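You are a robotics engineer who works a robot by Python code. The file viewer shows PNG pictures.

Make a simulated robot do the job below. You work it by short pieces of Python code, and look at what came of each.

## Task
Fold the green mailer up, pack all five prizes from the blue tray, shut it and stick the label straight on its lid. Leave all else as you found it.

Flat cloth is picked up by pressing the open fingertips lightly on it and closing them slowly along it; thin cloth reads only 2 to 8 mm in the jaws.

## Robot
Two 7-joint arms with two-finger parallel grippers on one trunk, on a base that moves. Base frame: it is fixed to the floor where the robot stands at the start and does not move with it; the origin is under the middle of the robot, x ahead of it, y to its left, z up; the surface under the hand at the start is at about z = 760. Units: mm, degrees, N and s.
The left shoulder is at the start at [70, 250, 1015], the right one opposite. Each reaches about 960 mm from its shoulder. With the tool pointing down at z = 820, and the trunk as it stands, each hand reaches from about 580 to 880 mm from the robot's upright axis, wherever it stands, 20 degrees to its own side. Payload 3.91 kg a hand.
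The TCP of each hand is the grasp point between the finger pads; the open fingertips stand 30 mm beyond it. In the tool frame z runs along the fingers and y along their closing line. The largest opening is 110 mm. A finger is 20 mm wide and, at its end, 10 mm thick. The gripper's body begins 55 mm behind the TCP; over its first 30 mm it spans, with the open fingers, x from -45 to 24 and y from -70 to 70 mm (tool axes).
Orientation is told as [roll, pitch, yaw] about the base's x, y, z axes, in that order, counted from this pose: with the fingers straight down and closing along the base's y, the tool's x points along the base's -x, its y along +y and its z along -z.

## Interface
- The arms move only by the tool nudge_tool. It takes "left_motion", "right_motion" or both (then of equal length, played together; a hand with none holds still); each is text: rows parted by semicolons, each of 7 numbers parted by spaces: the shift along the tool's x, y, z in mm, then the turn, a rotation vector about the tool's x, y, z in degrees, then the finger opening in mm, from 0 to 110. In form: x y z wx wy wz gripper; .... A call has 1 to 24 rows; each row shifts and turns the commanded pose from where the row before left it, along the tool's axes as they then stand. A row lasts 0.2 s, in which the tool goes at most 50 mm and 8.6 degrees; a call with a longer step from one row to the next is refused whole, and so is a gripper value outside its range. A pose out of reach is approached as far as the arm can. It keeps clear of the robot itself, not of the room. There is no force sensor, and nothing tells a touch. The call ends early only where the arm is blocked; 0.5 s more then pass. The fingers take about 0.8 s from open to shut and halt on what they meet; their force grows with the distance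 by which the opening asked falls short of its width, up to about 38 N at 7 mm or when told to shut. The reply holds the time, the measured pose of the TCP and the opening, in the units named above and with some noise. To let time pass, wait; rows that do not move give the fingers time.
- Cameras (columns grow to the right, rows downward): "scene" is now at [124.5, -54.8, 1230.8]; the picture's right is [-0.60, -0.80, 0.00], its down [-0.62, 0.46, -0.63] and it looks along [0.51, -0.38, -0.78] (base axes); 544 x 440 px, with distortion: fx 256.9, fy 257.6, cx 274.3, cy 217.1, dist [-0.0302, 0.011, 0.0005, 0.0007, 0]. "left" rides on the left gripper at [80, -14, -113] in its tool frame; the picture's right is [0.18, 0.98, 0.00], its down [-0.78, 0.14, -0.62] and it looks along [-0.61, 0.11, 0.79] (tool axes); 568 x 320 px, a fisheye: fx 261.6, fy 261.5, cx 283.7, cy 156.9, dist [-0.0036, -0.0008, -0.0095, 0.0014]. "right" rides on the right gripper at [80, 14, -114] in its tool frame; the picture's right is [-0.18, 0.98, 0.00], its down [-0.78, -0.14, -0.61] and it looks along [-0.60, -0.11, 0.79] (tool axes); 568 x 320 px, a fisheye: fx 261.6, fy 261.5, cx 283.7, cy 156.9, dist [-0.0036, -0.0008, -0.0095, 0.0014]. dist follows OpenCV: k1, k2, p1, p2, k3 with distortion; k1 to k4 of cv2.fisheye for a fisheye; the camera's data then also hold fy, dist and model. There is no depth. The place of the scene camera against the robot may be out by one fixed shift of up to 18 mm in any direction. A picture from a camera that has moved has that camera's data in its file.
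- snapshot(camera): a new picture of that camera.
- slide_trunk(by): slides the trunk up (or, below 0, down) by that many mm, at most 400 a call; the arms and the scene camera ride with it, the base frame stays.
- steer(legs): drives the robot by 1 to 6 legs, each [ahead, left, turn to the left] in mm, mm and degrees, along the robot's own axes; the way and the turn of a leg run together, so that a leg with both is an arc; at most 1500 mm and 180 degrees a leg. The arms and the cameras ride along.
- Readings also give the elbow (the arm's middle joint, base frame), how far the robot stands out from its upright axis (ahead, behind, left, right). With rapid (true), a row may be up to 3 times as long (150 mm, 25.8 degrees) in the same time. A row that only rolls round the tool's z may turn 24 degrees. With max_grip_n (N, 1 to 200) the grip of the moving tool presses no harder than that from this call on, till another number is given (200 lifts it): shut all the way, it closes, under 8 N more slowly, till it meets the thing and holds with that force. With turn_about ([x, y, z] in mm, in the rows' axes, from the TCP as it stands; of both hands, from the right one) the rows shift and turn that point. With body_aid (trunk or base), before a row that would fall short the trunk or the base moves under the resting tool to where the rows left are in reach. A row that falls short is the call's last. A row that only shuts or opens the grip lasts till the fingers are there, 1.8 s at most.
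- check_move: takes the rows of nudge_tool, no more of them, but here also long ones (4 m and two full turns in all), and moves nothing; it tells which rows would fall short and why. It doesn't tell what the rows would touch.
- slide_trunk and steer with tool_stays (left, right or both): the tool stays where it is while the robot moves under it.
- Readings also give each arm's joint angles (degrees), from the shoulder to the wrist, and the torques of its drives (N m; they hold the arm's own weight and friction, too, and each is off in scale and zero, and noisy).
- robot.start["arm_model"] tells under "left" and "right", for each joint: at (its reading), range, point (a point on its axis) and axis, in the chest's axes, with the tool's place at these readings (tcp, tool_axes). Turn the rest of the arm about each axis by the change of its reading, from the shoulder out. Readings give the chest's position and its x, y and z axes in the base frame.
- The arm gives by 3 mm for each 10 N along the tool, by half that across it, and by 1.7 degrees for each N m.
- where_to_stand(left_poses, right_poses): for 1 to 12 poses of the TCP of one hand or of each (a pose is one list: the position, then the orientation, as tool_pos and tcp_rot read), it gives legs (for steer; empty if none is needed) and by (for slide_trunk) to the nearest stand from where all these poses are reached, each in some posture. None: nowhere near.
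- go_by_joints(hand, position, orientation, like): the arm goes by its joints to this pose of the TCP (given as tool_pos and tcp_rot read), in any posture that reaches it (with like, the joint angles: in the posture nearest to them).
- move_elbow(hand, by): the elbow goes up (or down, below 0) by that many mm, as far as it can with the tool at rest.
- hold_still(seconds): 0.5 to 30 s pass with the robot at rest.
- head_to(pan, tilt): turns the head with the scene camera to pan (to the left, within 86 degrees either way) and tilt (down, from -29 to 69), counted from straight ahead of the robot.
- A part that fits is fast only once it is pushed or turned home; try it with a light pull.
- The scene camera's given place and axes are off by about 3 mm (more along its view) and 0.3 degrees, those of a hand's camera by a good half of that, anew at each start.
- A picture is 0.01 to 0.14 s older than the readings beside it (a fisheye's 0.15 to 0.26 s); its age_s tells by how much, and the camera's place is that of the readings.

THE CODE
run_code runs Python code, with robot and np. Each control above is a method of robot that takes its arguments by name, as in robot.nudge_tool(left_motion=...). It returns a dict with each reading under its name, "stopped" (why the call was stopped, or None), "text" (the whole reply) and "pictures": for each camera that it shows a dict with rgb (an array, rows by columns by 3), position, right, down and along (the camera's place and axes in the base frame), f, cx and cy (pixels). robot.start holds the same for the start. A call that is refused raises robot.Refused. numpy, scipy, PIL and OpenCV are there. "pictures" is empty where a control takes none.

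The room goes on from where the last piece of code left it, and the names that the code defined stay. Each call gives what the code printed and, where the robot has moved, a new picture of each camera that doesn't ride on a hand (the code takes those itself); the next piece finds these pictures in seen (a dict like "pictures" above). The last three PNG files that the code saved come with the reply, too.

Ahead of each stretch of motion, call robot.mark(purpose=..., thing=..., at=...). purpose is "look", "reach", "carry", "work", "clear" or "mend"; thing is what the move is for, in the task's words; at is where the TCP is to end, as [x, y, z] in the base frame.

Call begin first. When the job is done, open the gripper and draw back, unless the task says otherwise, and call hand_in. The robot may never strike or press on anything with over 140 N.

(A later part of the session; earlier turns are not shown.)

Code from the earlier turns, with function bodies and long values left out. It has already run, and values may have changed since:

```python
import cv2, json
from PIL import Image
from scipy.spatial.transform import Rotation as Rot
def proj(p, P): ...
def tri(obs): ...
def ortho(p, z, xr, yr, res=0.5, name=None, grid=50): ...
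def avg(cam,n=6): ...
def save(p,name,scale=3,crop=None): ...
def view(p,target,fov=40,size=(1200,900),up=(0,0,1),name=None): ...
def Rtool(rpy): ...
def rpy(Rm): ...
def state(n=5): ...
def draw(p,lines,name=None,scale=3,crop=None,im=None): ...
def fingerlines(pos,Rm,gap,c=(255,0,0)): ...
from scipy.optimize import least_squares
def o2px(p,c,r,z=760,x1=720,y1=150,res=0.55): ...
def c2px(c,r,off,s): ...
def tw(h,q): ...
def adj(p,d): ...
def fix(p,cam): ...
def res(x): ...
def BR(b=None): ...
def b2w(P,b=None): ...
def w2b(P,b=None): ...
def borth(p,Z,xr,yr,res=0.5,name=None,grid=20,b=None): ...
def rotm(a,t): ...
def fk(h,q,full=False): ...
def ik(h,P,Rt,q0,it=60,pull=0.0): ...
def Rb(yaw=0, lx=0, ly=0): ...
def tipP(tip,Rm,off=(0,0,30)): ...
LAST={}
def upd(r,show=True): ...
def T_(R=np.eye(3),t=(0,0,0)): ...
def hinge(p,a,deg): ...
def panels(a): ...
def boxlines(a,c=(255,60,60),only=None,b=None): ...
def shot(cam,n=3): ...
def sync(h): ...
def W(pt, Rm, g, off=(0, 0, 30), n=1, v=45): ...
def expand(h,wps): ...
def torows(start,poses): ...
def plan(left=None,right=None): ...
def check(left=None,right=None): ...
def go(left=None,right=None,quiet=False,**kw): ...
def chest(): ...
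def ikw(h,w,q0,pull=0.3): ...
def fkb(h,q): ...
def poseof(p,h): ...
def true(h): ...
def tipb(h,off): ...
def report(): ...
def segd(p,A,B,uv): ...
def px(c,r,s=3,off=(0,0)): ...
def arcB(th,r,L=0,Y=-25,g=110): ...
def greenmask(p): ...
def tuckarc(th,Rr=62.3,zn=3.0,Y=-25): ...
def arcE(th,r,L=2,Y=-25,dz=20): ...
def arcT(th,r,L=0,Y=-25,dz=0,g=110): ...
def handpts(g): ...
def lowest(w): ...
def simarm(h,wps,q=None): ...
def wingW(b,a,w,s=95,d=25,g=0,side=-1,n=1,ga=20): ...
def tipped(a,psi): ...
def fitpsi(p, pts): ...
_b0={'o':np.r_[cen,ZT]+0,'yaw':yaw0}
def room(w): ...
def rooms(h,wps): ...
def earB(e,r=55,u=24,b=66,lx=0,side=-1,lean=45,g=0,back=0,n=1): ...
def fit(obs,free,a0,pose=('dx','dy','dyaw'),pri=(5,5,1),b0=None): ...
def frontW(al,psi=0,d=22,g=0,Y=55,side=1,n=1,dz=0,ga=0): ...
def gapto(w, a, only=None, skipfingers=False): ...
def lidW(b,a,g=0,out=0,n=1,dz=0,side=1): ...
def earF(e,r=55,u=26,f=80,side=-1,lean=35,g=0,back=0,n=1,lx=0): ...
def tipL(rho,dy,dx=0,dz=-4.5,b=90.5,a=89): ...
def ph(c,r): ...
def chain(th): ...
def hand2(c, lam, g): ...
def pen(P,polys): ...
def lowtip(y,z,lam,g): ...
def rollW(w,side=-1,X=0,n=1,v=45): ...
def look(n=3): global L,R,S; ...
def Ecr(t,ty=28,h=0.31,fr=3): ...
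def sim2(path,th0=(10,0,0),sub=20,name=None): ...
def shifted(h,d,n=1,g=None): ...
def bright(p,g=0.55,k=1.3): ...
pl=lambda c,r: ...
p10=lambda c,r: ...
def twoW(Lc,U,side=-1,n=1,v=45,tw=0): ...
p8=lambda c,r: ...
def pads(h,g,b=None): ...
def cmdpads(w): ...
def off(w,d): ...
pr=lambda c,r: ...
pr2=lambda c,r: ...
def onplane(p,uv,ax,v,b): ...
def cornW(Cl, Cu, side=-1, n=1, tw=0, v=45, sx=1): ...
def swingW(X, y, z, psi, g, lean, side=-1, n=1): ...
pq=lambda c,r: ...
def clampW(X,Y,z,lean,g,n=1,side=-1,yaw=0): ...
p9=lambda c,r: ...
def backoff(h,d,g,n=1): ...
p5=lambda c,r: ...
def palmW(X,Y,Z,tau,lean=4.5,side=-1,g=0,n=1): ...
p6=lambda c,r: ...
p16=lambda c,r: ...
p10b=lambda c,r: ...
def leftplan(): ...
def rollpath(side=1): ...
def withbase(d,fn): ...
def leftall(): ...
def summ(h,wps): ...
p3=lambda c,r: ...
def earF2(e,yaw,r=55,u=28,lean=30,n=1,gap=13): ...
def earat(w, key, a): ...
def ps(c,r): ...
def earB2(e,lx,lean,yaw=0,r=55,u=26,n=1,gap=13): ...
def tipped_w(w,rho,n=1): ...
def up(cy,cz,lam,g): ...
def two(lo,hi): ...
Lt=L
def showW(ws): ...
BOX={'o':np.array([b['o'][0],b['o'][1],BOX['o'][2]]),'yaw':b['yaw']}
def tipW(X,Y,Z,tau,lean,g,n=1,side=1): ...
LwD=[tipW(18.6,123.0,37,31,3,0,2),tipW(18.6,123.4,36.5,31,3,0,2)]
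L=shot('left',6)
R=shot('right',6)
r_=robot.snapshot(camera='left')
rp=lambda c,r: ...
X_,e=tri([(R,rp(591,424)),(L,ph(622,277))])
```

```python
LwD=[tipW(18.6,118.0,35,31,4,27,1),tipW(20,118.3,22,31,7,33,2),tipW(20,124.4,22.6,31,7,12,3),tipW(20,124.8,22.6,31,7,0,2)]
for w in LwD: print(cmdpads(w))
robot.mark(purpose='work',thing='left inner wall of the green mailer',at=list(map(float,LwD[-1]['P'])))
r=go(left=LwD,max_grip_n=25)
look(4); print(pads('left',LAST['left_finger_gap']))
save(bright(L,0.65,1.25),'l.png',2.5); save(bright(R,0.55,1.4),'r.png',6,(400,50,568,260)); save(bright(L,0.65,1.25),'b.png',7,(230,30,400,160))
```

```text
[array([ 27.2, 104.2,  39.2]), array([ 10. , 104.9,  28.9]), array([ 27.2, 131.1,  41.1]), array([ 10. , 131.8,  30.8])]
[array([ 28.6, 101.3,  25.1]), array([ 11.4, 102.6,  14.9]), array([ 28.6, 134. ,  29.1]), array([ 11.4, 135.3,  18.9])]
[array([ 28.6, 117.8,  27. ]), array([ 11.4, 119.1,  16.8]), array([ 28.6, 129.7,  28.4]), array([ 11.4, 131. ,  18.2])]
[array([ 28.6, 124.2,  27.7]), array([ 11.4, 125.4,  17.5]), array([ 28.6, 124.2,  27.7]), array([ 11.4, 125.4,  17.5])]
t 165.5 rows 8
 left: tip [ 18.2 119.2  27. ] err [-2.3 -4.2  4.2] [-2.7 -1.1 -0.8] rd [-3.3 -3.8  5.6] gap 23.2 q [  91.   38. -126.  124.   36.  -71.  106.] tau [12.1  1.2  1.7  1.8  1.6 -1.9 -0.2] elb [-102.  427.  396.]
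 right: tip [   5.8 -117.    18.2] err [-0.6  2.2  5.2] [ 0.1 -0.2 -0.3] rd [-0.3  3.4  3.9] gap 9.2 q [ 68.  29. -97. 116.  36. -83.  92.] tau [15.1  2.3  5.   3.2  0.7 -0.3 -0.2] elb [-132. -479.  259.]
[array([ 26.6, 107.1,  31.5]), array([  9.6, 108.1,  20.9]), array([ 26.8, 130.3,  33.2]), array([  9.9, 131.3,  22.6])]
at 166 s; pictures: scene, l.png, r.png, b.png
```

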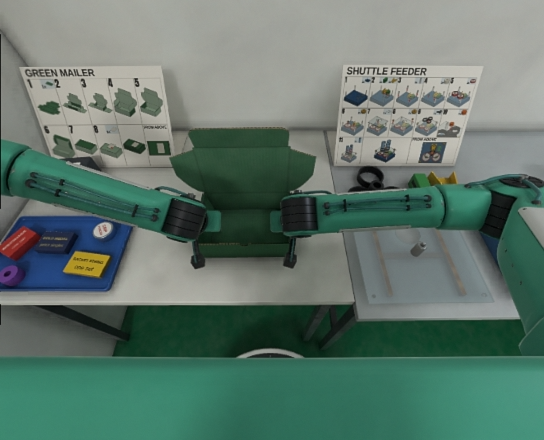

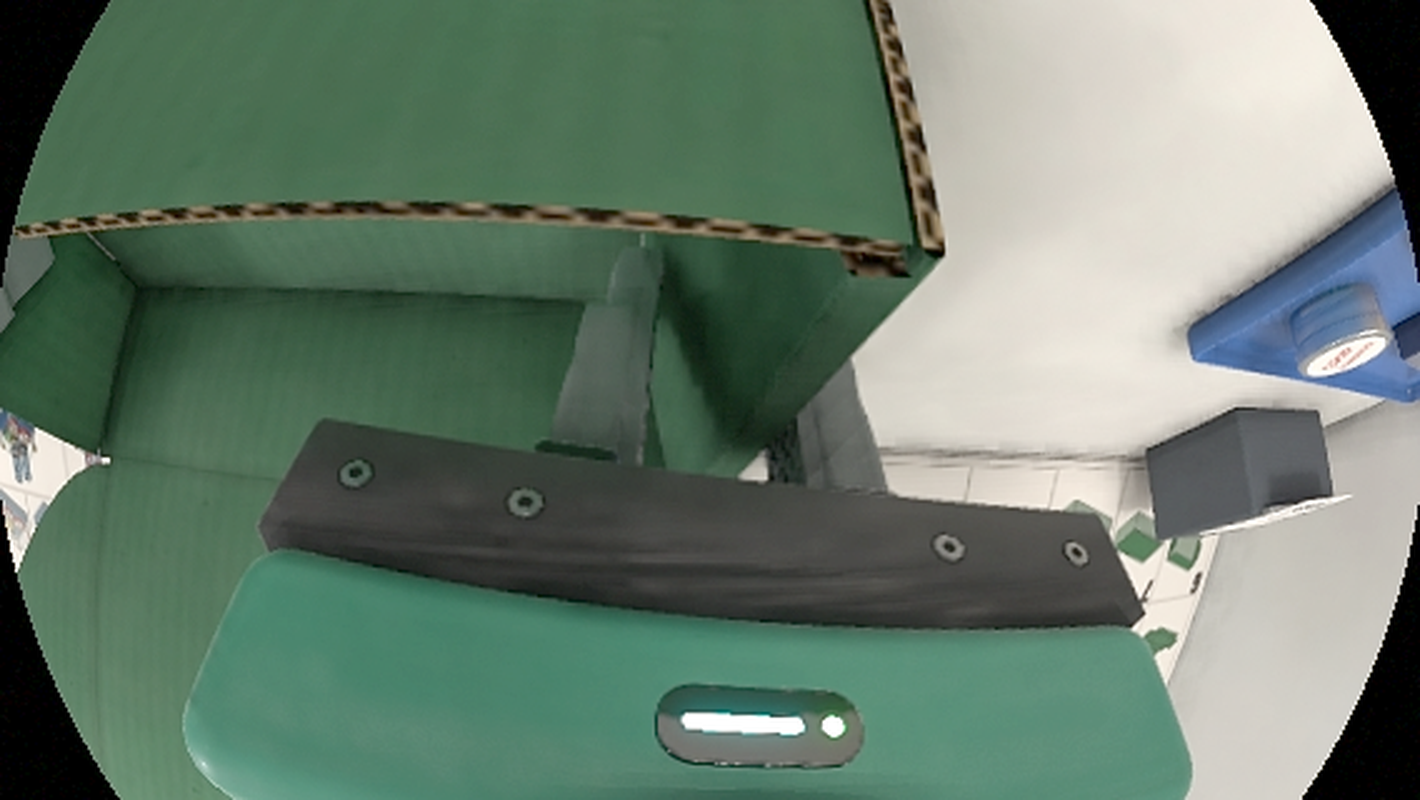

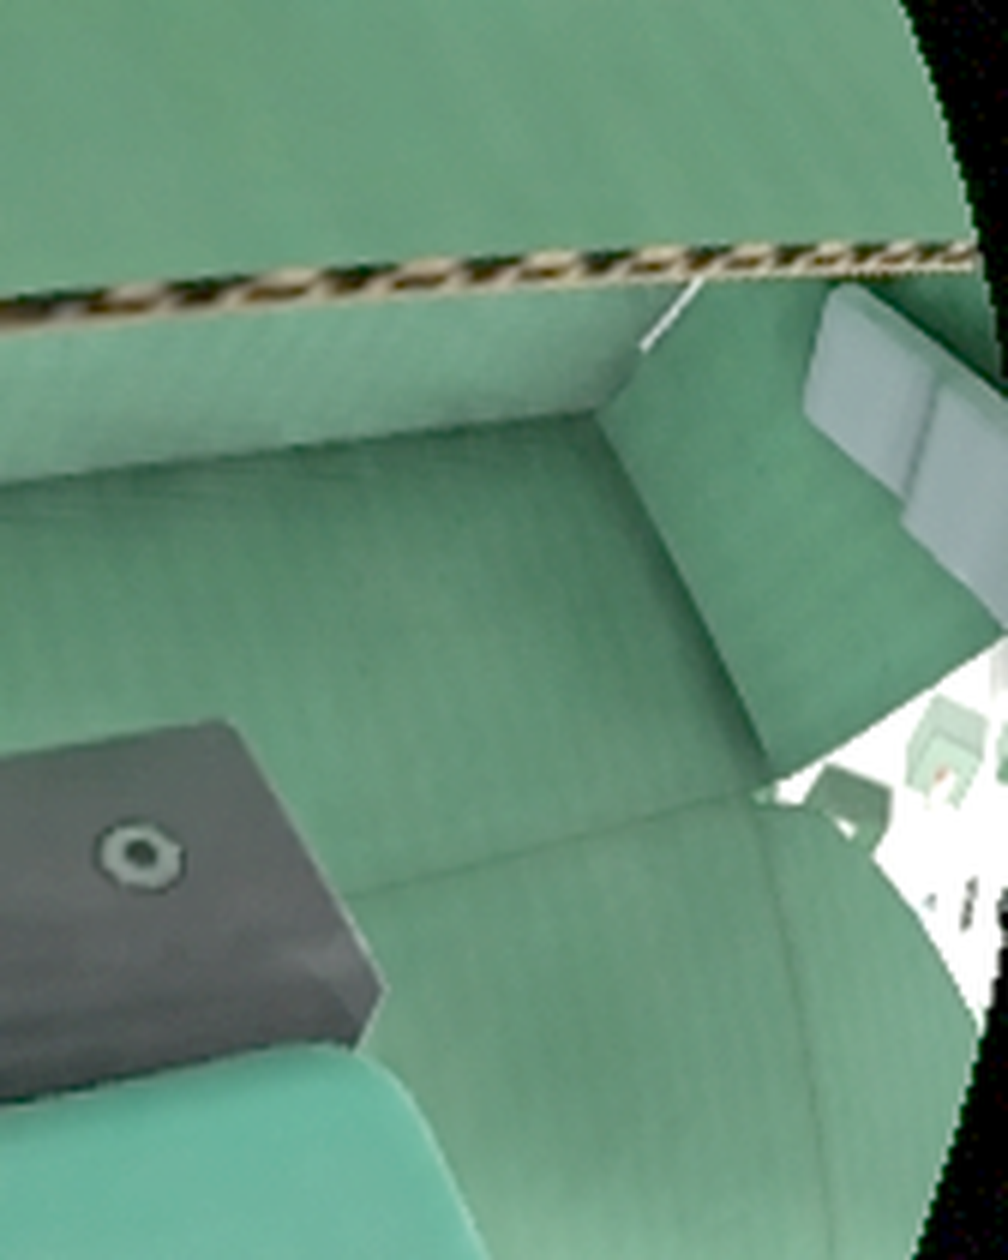

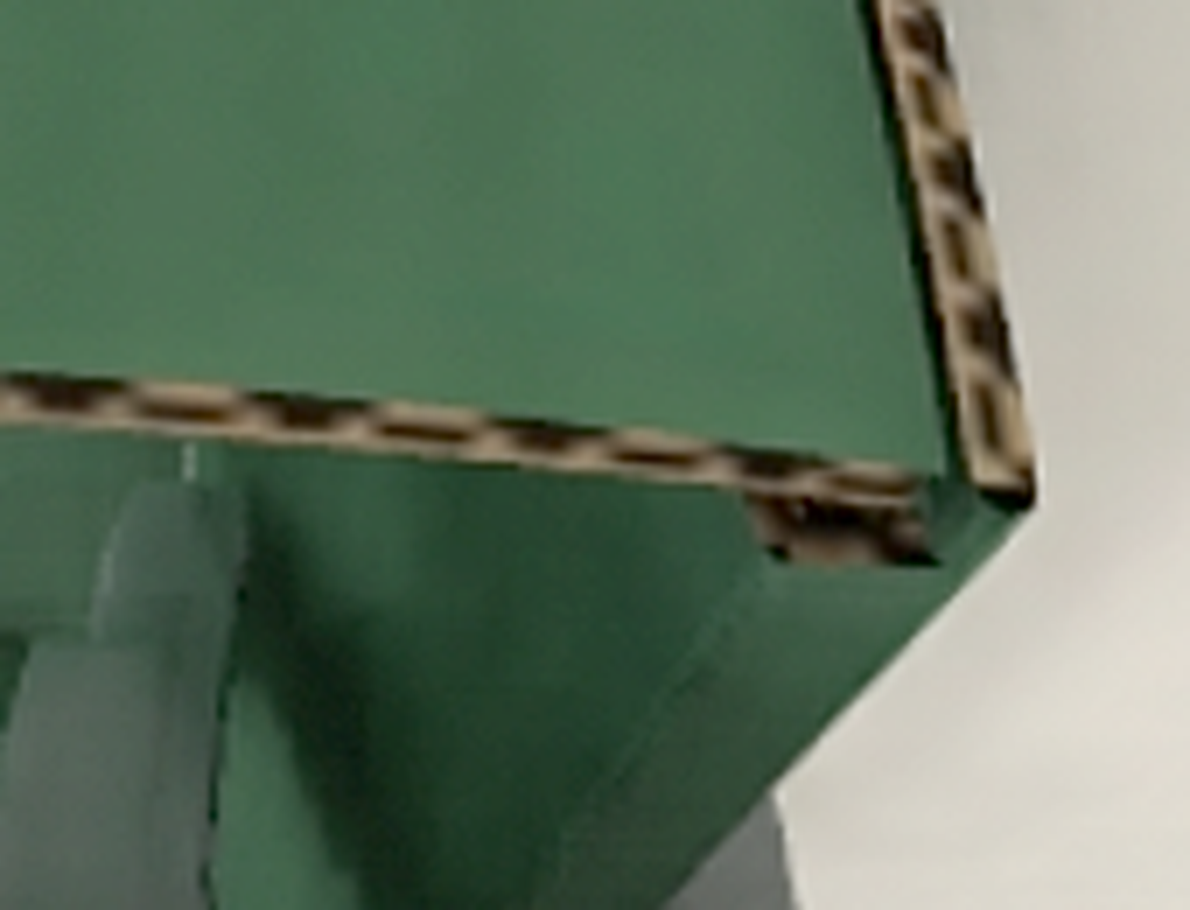

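```python
LwD=[tipW(20,123.6,28,31,4.5,0,2),tipW(20,123.6,28,31,3.5,0,2)]
robot.mark(purpose='work',thing='left inner wall of the green mailer',at=list(map(float,LwD[-1]['P'])))
r=go(left=LwD)
look(4); print(pads('left',LAST['left_finger_gap']))
save(bright(L,0.65,1.25),'l.png',2.5); save(bright(R,0.55,1.4),'r.png',6,(400,50,568,260)); save(bright(L,0.65,1.25),'b.png',7,(230,30,400,160))
```

```text
t 166.8 rows 4
 left: tip [ 17.3 122.6  29.2] err [-3.2 -0.   1. ] [-1.8 -0.9 -0.6] rd [-2.1 -0.1  1.4] gap 11.5 q [  91.   40. -125.  124.   35.  -68.  106.] tau [17.3 -2.7  8.4  3.7 -0.2  0.   0. ] elb [-110.  439.  396.]
 right: tip [   7.3 -118.    17.7] err [0.8 1.1 4.6] [ 0.3 -0.2 -0.2] rd [-0.3  3.1  3.9] gap 9.2 q [ 67.  29. -97. 116.  36. -83.  92.] tau [14.7  0.   5.1  3.4  0.6  0.5 -0.1] elb [-134. -479.  265.]
[array([ 25.7, 116.6,  34.4]), array([  8.7, 117.1,  23.8]), array([ 25.8, 128.1,  34.7]), array([  8.8, 128.6,  24.1])]
at 167 s; pictures: scene, l.png, r.png, b.png
```

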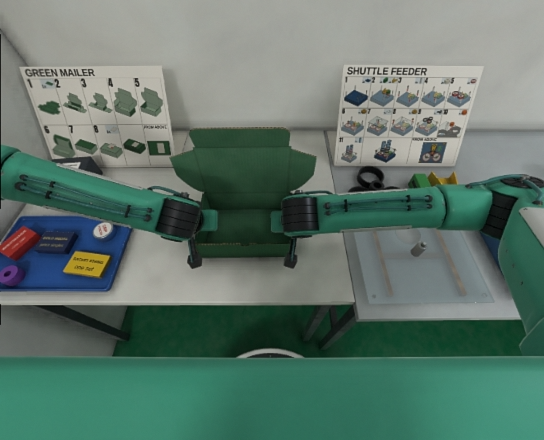

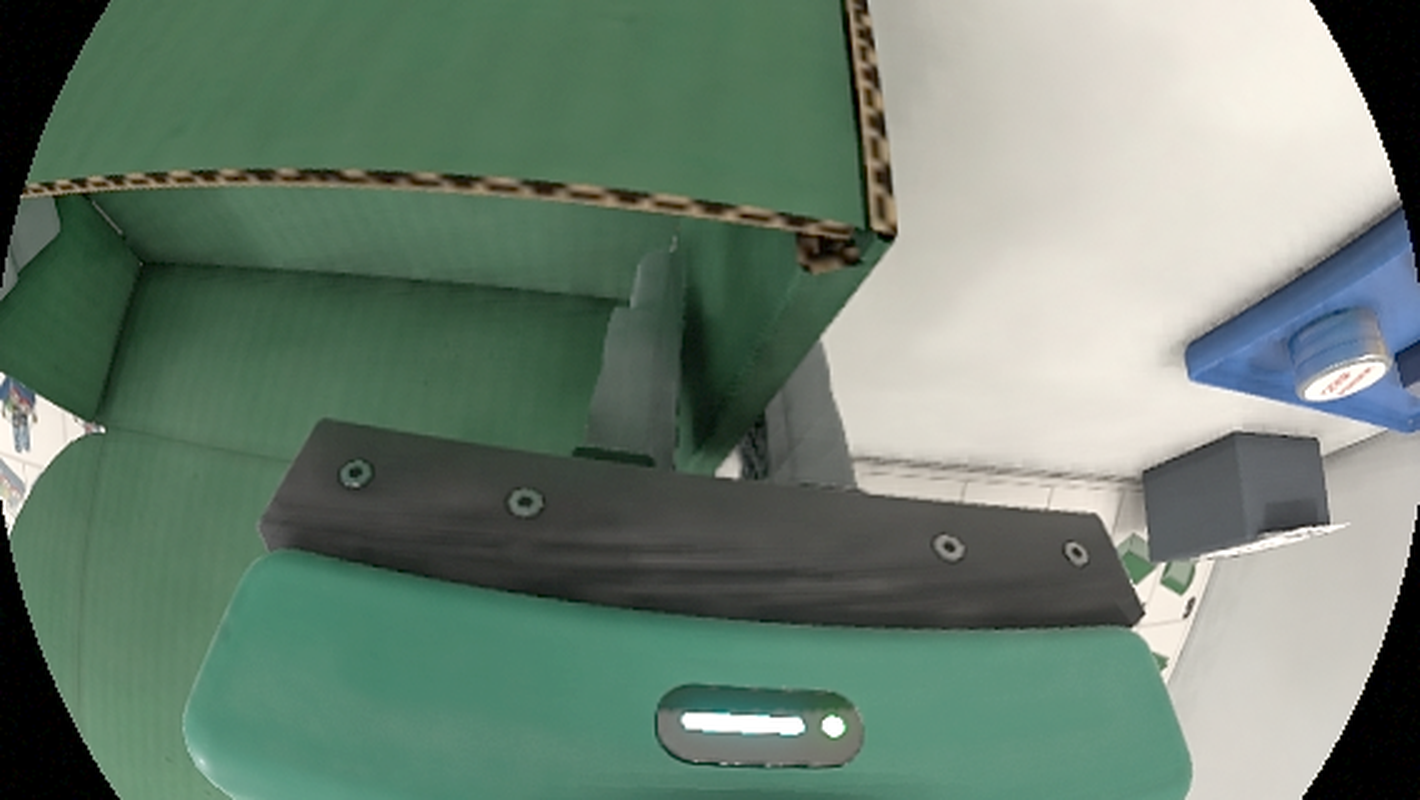

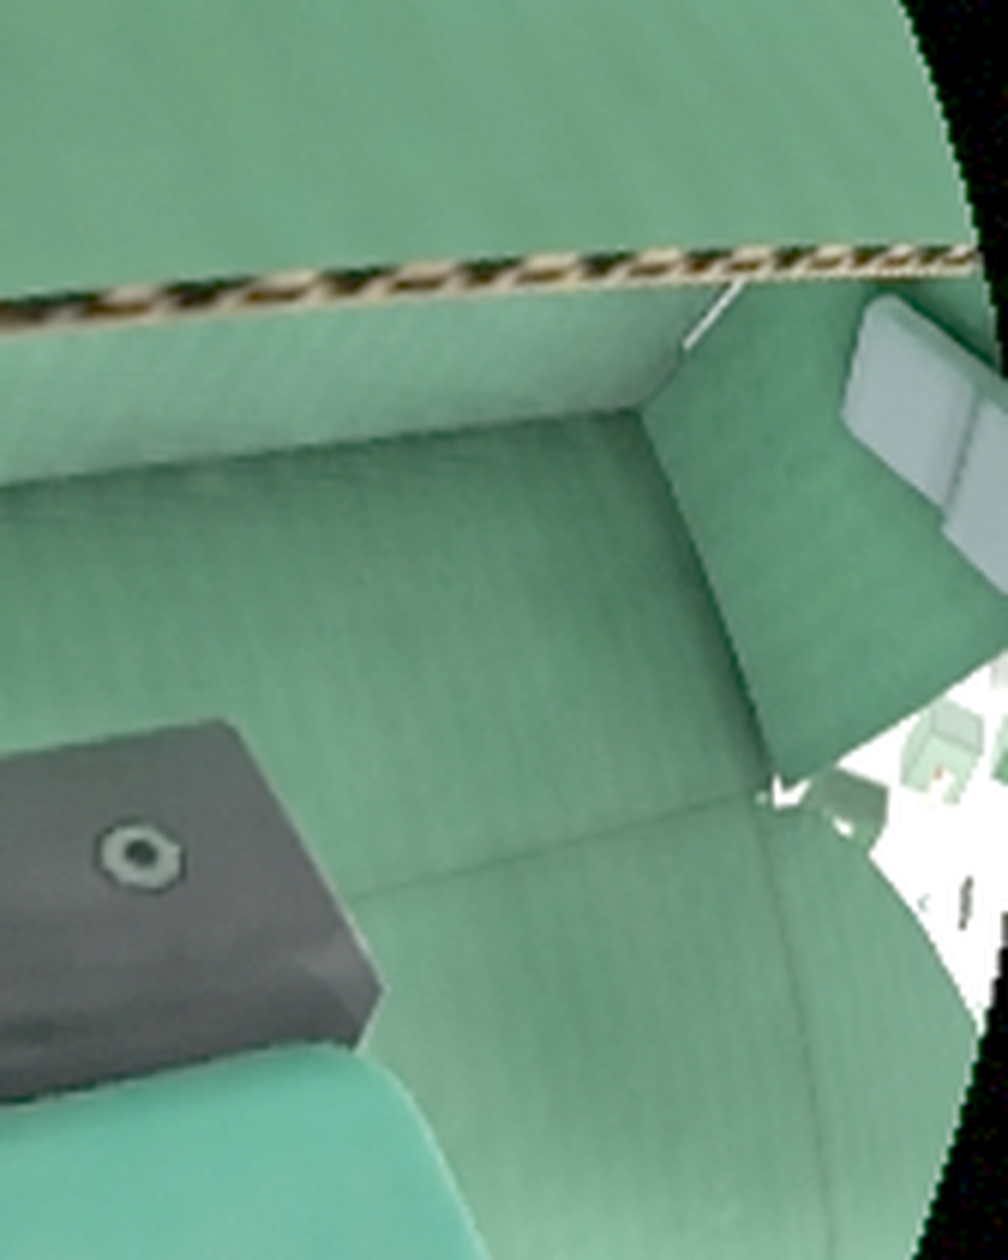

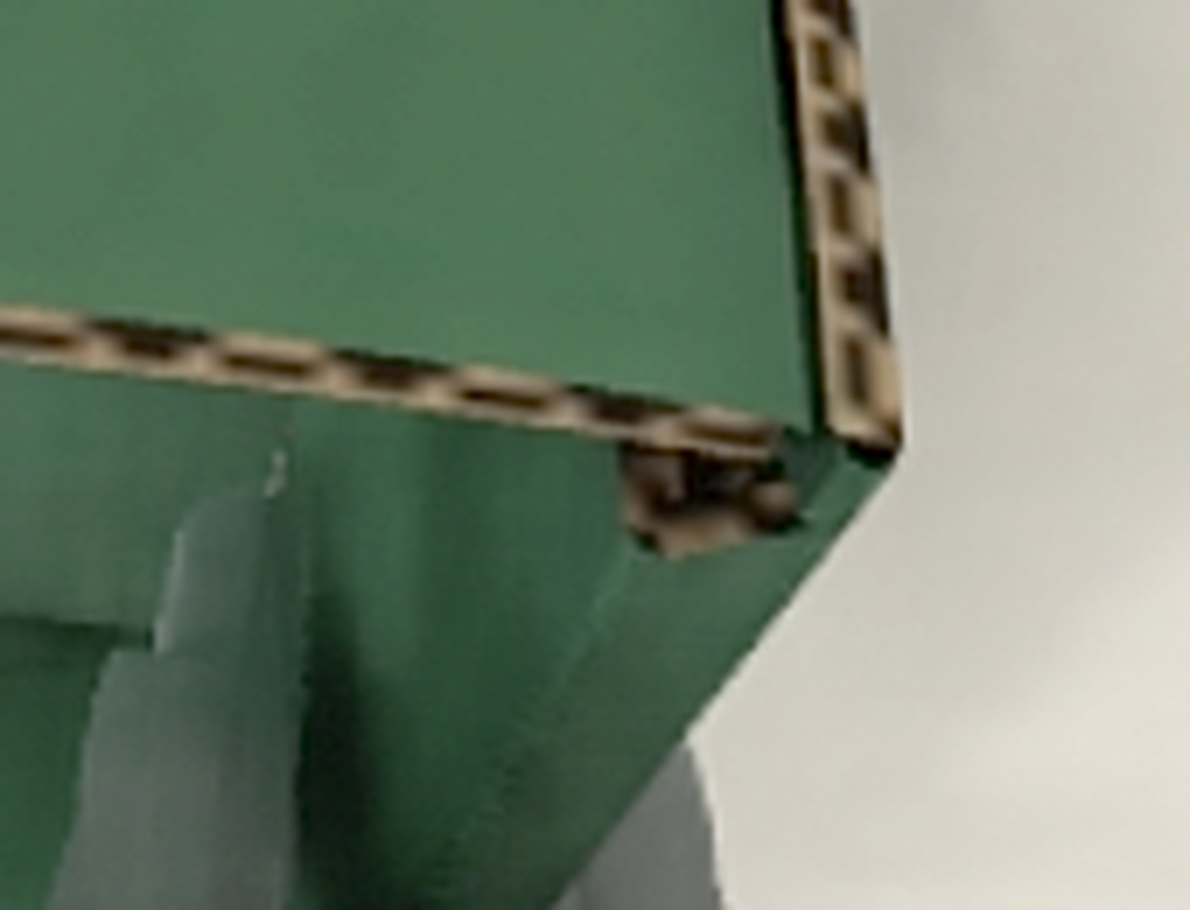

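```python
LwD=[tipW(20,123.4,26,31,3.8,0,1),tipW(21,123.6,8,31,4.2,0,4),tipW(21,123.6,1.5,31,4.2,0,2),tipW(21,123.6,1.5,31,4.2,0,1)]
robot.mark(purpose='work',thing='top of the left wall of the green mailer',at=list(map(float,LwD[-1]['P'])))
r=go(left=LwD,max_grip_n=7)
look(4); print(pads('left',LAST['left_finger_gap']),tipb('left',(20,0,-55)))
save(bright(L,0.65,1.25),'l.png',2.5); save(bright(R,0.55,1.4),'r.png',6,(400,50,568,260)); save(bright(L,0.65,1.25),'b.png',7,(230,70,400,200))
```

```text
t 168.7 rows 8
 left: tip [ 17.5 123.    8.7] err [-3.4  0.2  7.3] [-1.5  0.4 -0.6] rd [-3.3  1.7  9.8] gap 11.5 q [  90.   38. -126.  122.   35.  -68.  106.] tau [ 9.5 -3.   2.2  1.2  0.4  1.1 -0. ] elb [-106.  433.  388.]
 right: tip [   6.5 -116.9   18.6] err [-0.   2.4  5.5] [ 0.1 -0.2 -0.3] rd [-1.9  1.9  3.5] gap 9.2 q [ 68.  29. -97. 116.  36. -83.  92.] tau [14.6 -0.9  5.6  3.5  0.6  0.5 -0. ] elb [-134. -479.  265.]
[array([ 26. , 116.9,  13.5]), array([  8.8, 117.6,   3.3]), array([ 26.1, 128.4,  14.1]), array([  8.9, 129.1,   3.9])] [-43.1  120.72  71.56]
at 169 s; pictures: scene, l.png, r.png, b.png
```

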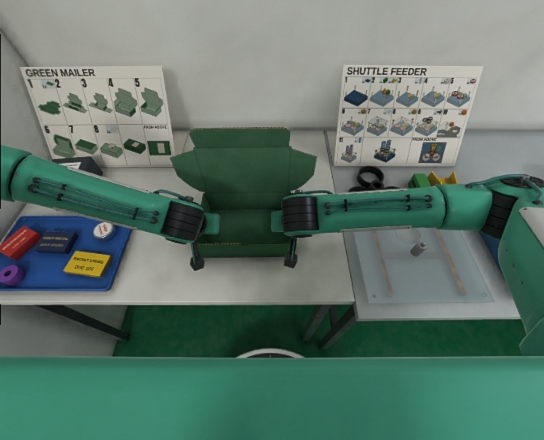

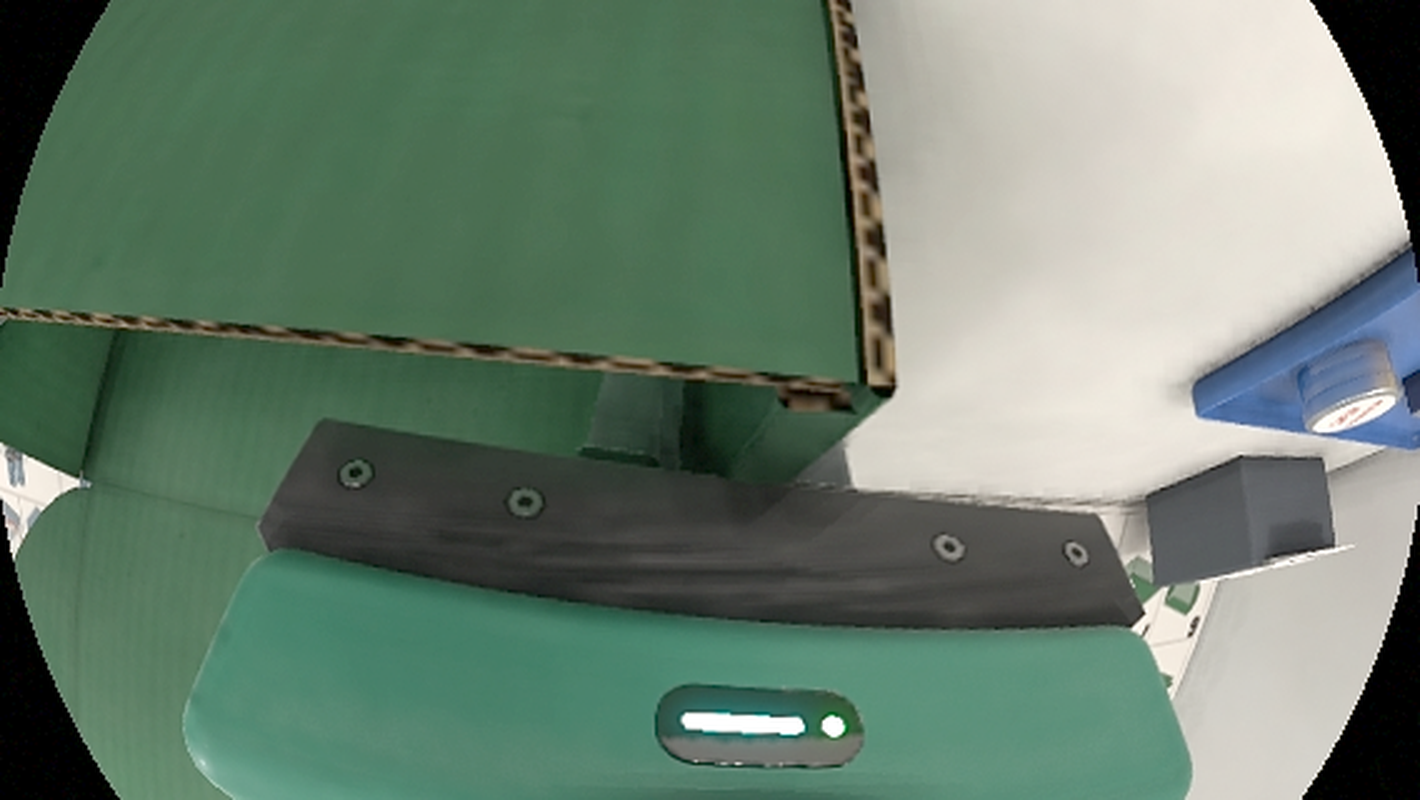

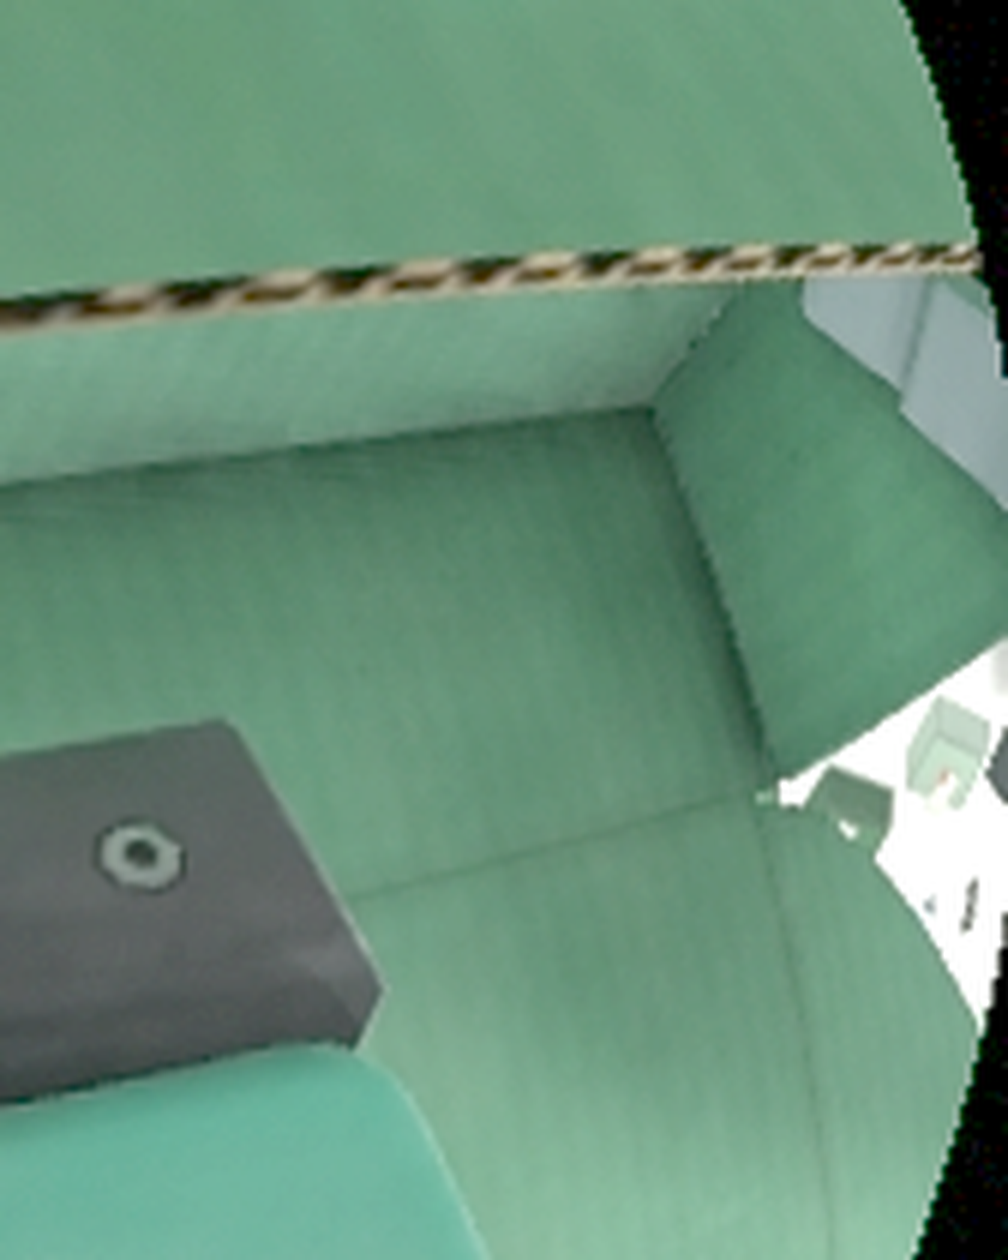

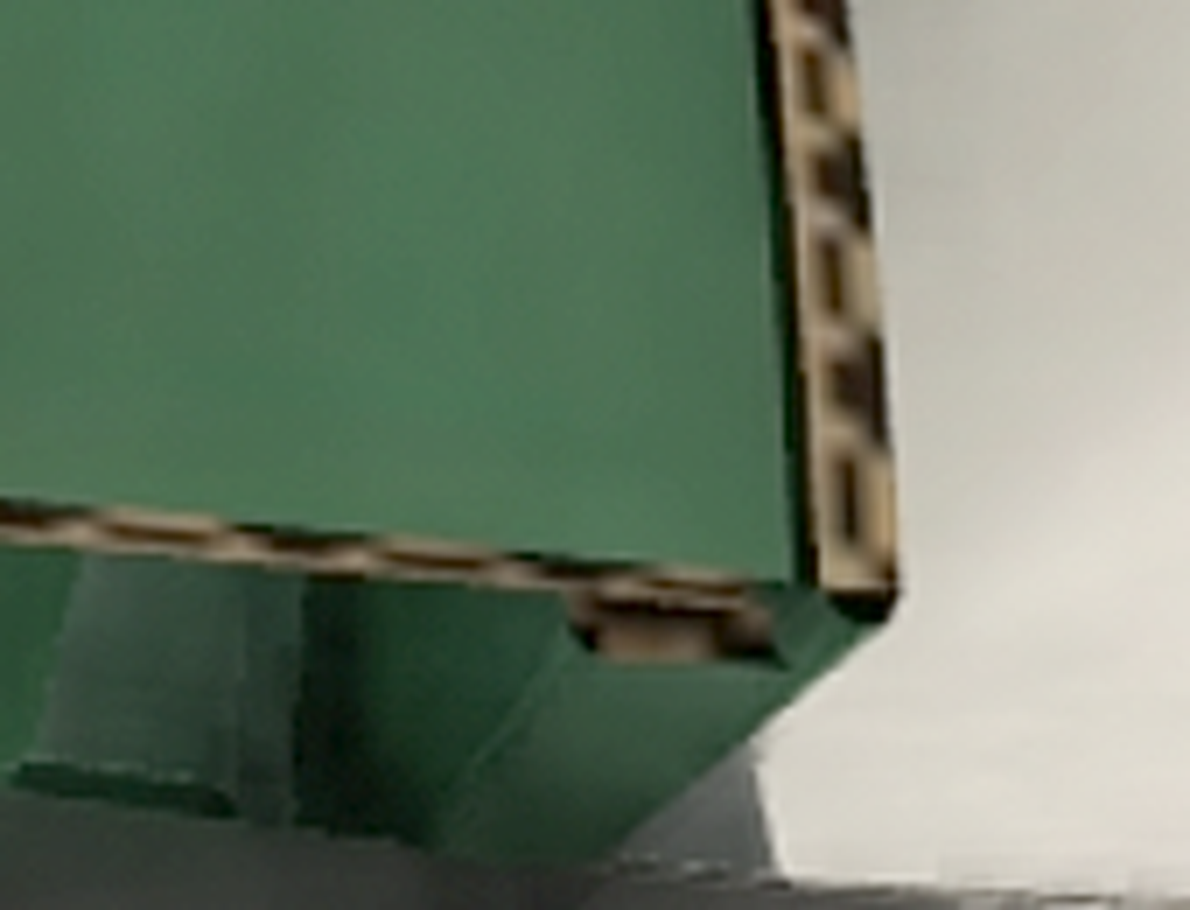

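```python
print(r['text'])
L=shot('left',6); R=shot('right',6)
a=np.asarray(bright(L,0.6,1.3)['rgb'])[130:190,290:370]; b_=np.asarray(bright(R,0.5,1.45)['rgb'])[102:162,208:288][:,::-1]
Image.fromarray(cv2.resize(np.concatenate([a,b_],1).astype(np.uint8),None,fx=9,fy=9,interpolation=cv2.INTER_CUBIC)).save('a.png')
save(bright(R,0.55,1.4),'b.png',14,(470,80,540,140))
```

```text
t: 168.7
left_tool_pos: [432.8, -246.7, 799.8]
left_tcp_rot: [3.3, -30.6, -4.4]
left_finger_gap: 11.5
left_joint angles: [89.6, 38.3, -126.0, 121.9, 35.0, -67.5, 105.5]
left_joint torques: [9.54, -2.97, 2.24, 1.22, 0.39, 1.07, -0.01]
left_elbow: [335.9, 66.5, 1150.5]
right_tool_pos: [412.4, -486.7, 805.8]
right_tcp_rot: [-0.1, -28.1, -2.7]
right_finger_gap: 9.2
right_joint angles: [67.5, 29.4, -97.2, 116.1, 35.8, -82.9, 91.8]
right_joint torques: [14.6, -0.92, 5.59, 3.49, 0.55, 0.53, -0.04]
right_elbow: [275.7, -844.2, 1027.5]
left joints allow a turn about the tool's z of: [290.0, -170.0]
trunk travel left (down, up): [-602.0, 338.0]
robot x, y, heading: [-93.3, -389.6, -4.5]
stands out: [538.0, 290.0, 569.0, 498.0]
chest position: [-91.0, -388.4, 1169.1]
chest axes: [[0.9972, -0.0743, -0.0015], [0.0743, 0.9972, -0.0005], [0.0016, 0.0004, 1.0]]
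head pan, tilt: [0.0, 55.0]
at 169 s; pictures: a.png, b.png
```

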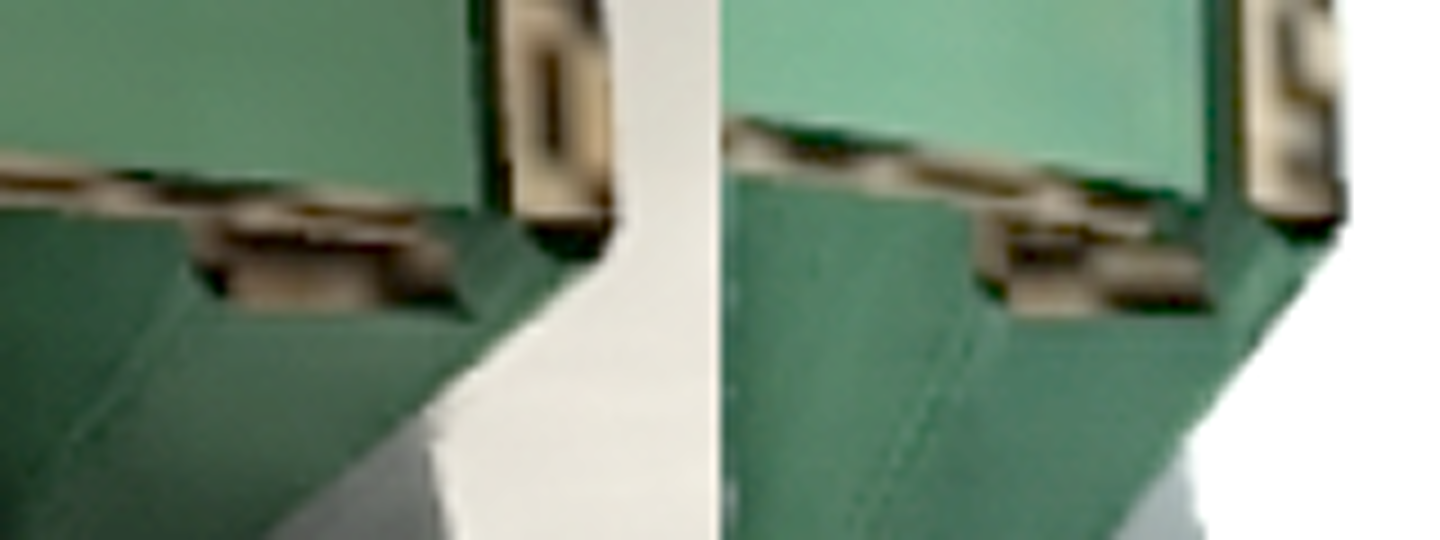

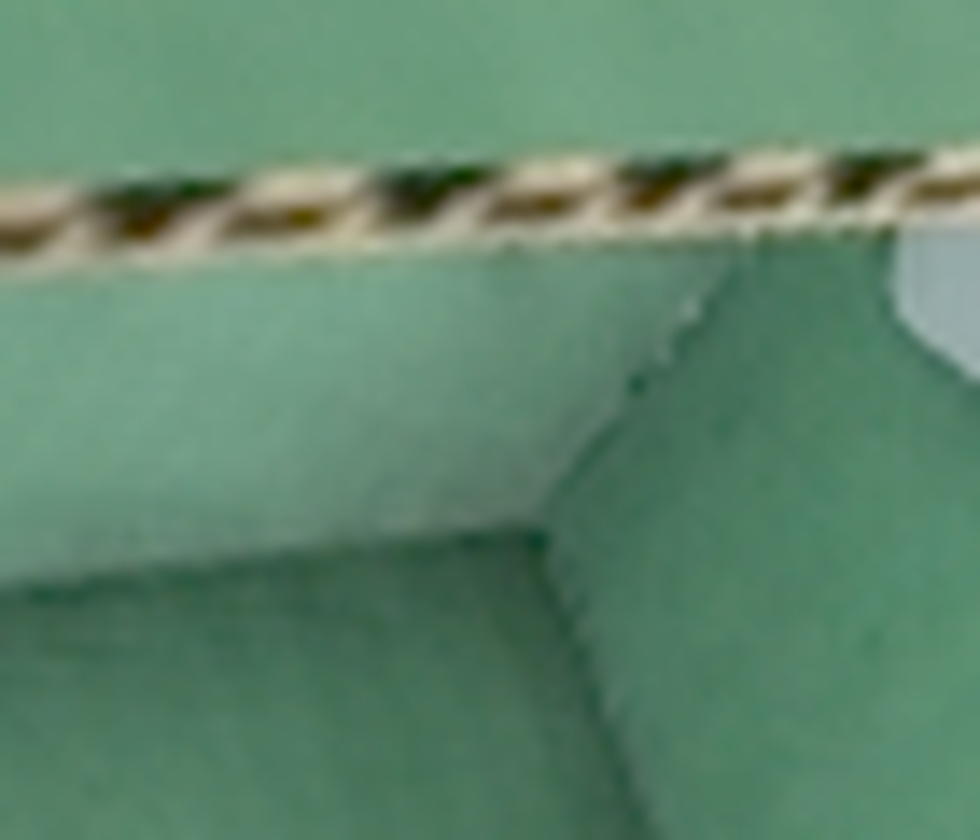

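```python
S=shot('scene',8)
save(S,'a.png',8,(0,200,150,305))
borth(S,15,(-200,90),(300,720),0.35,'b.png',grid=20)
save(Lt,'c.png',2.5)
print(BOX,_b0)
```

```text
{'o': array([ 426.15, -369.94,  762.84]), 'yaw': np.float64(-2.031995536132659)} {'o': array([ 433.41, -317.06,  762.51]), 'yaw': np.float64(-3.943524704449189)}
at 169 s; pictures: a.png, b.png, c.png
```

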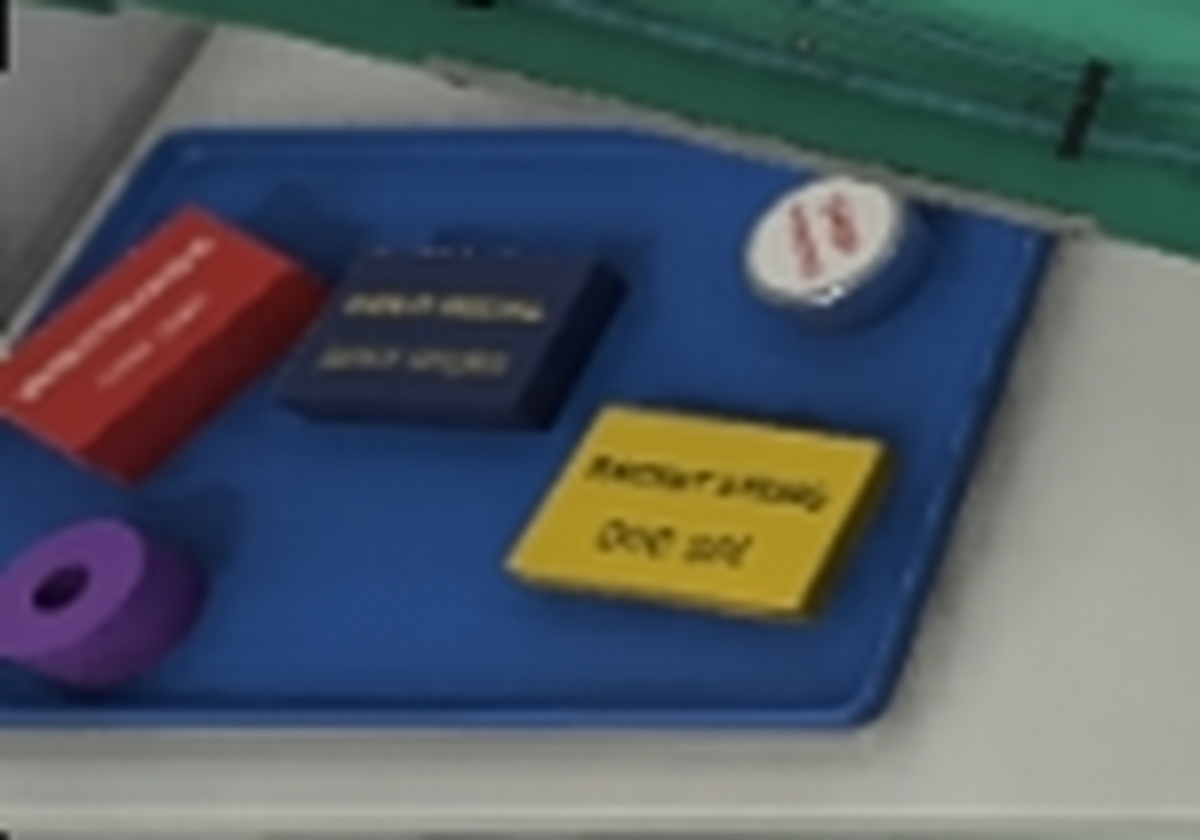

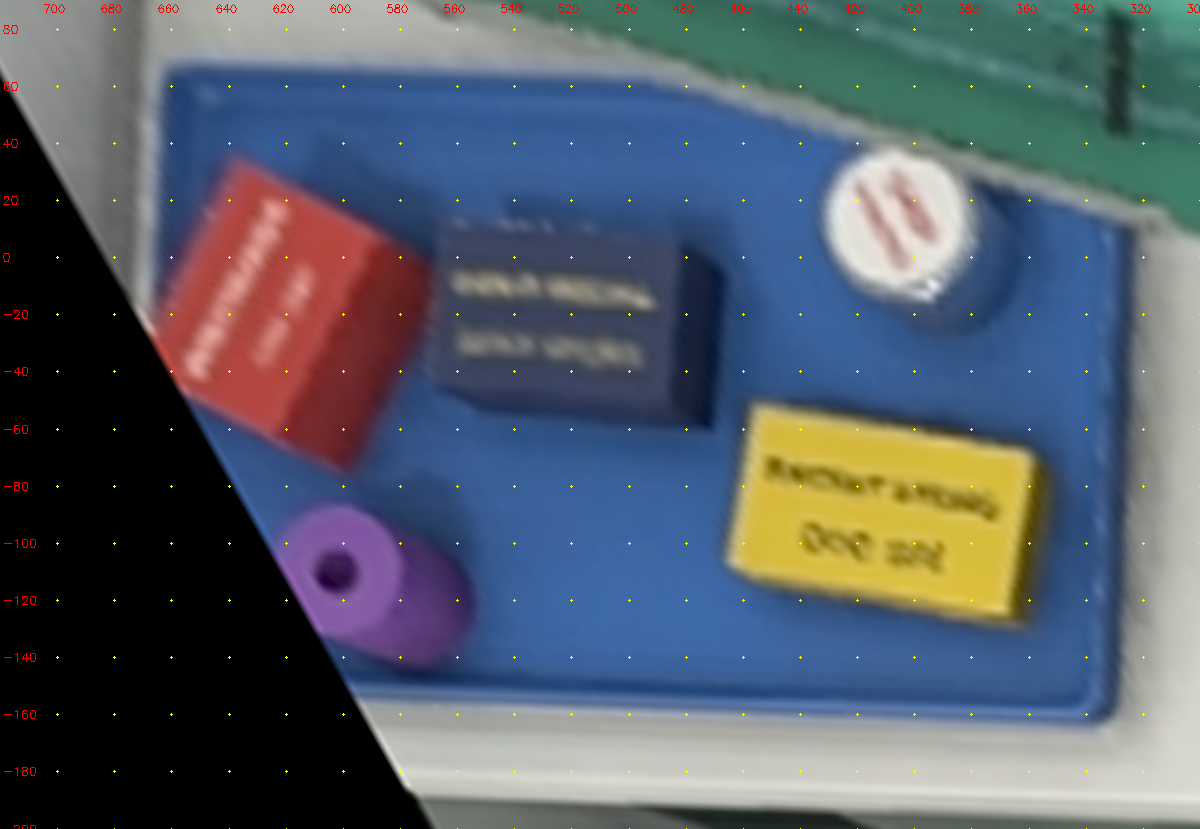

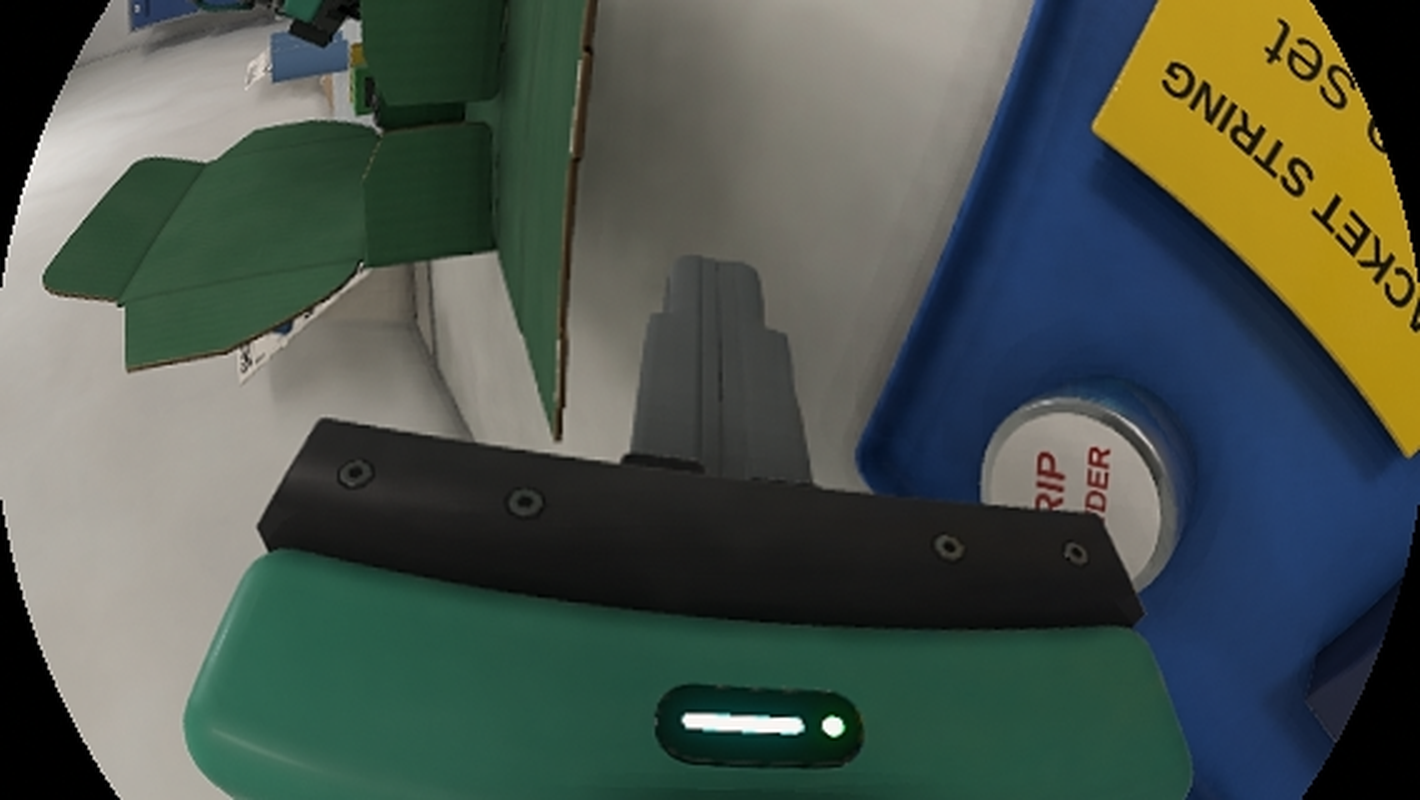

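```python
tp=lambda c,r: px(c,r,8,(0,200))
def cub(x,Z0=0.5):
    cx,cy,yaw,l,w,h=x; Rz=Rot.from_euler('z',yaw,degrees=True).as_matrix()
    # long side along local Y; corners: 0 far-left,1 far-right,2 near-right,3 near-left; +4 bottom
    c=np.array([[w/2,l/2],[w/2,-l/2],[-w/2,-l/2],[-w/2,l/2]])
    return np.array([Rz@[p[0],p[1],0]+[cx,cy,z] for z in(Z0+h,Z0) for p in c])
def fitcub(obs,x0,Z0=0.5):
    f=lambda x: np.concatenate([proj(p,[b2w(cub(x,Z0)[i])])[0]-uv for p,i,uv in obs]+[(x-x0)/40])
    s=least_squares(f,np.array(x0,float)); print(s.x.round(1),'res',s.fun[:-6].round(1)); return s.x
def cublines(x,c=(255,0,0),Z0=0.5):
    P=b2w(cub(x,Z0)); return [(P[[0,1,2,3,0]],c),(P[[4,5,6,7,4]],c)]+[(P[[i,i+4]],c) for i in range(4)]
oY=[(S,0,tp(606,405)),(S,1,tp(888,442)),(S,2,tp(803,610)),(S,3,tp(506,567)),(S,6,tp(815,622)),(Lt,1,ph(1093,127)),(Lt,0,ph(1408,456))]
IT={}
IT['yellow']=fitcub(oY,np.array([-90,410,-8,100,58,11.]))
IT['navy']=fitcub([(S,0,tp(365,252)),(S,1,tp(600,260)),(S,2,tp(516,400)),(S,3,tp(275,392)),(S,6,tp(548,430)),(S,5,tp(628,285))],np.array([-25,520,-2,85,56,20.]))
IT['red']=fitcub([(S,0,tp(192,204)),(S,3,tp(285,257)),(S,2,tp(80,450)),(S,7,tp(330,288)),(S,6,tp(130,485))][:0]+[(S,1,tp(192,204)),(S,2,tp(285,257)),(S,3,tp(80,450)),(S,6,tp(330,288)),(S,7,tp(130,485))],np.array([-25,610,65,80,45,28.]))
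def cyl(x,Z0=0.5,n=40):
    t=np.linspace(0,2*np.pi,n); return [np.c_[x[0]+x[2]/2*np.cos(t),x[1]+x[2]/2*np.sin(t),np.full(n,z)] for z in(Z0+x[3],Z0)]
def fitcyl(obs,x0,Z0=0.5):
    def f(x):
        C=cyl(x,Z0,400); return np.r_[[np.linalg.norm(proj(p,b2w(C[i]))-uv,axis=1).min() for p,i,uv in obs],(x-x0)/40]
    s=least_squares(f,np.array(x0,float),diff_step=1e-3); print(s.x.round(1),'res',s.fun[:-4].round(1)); return s.x
IT['tin']=fitcyl([(S,0,tp(*q)) for q in[(744,258),(850,174),(905,222),(805,308),(780,200),(872,282)]]+[(S,1,tp(*q)) for q in[(935,250),(835,337),(900,315)]]+[(Lt,0,ph(*q)) for q in[(980,480),(1060,397),(1150,445),(1178,520),(1160,572),(1005,420)]],np.array([5,399,52,22.]))
IT['tape']=fitcyl([(S,0,tp(*q)) for q in[(100,517),(143,555),(20,660),(110,622),(30,545)]]+[(S,1,tp(*q)) for q in[(206,585),(100,688),(170,655)]],np.array([-120,585,46,30.]))
ls=sum([cublines(IT[k],(255,255,0)) for k in('yellow','navy','red')],[])+[(b2w(c),(255,255,0)) for k in('tin','tape') for c in cyl(IT[k])]
draw(S,ls,'a.png',8,(0,200,150,305)); draw(Lt,ls,'b.png',2)
```

```text
[-87.6 411.9  -9.9  99.5  57.2  13. ] res [ 0.3  0.2 -0.   0.3 -0.5 -0.1  0.1 -0.   0.8  0.3  0.   0.1  0.   0.1]
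[-19.9 522.9  -4.8  83.3  55.2  17. ] res [ 0.1 -0.2 -0.3  0.   0.1  0.4 -0.1  0.   0.2 -0.4 -0.   0.1]
[-19.3 621.9  65.8  79.7  48.4  21.3] res [-0.4  0.9  0.4 -0.2 -0.5  0.1  0.5 -0.1  0.  -0.7]
[  8.5 397.8  53.8  23.4] res [0.1 0.8 0.4 1.  0.4 0.9 0.9 0.3 0.2 0.1 0.2 1.  0.7 0.2 0.2]
[-115.1  591.4   46.    24.9] res [0.3 0.2 0.1 0.4 0.  0.2 0.1 0.2]
at 169 s; pictures: a.png, b.png
```

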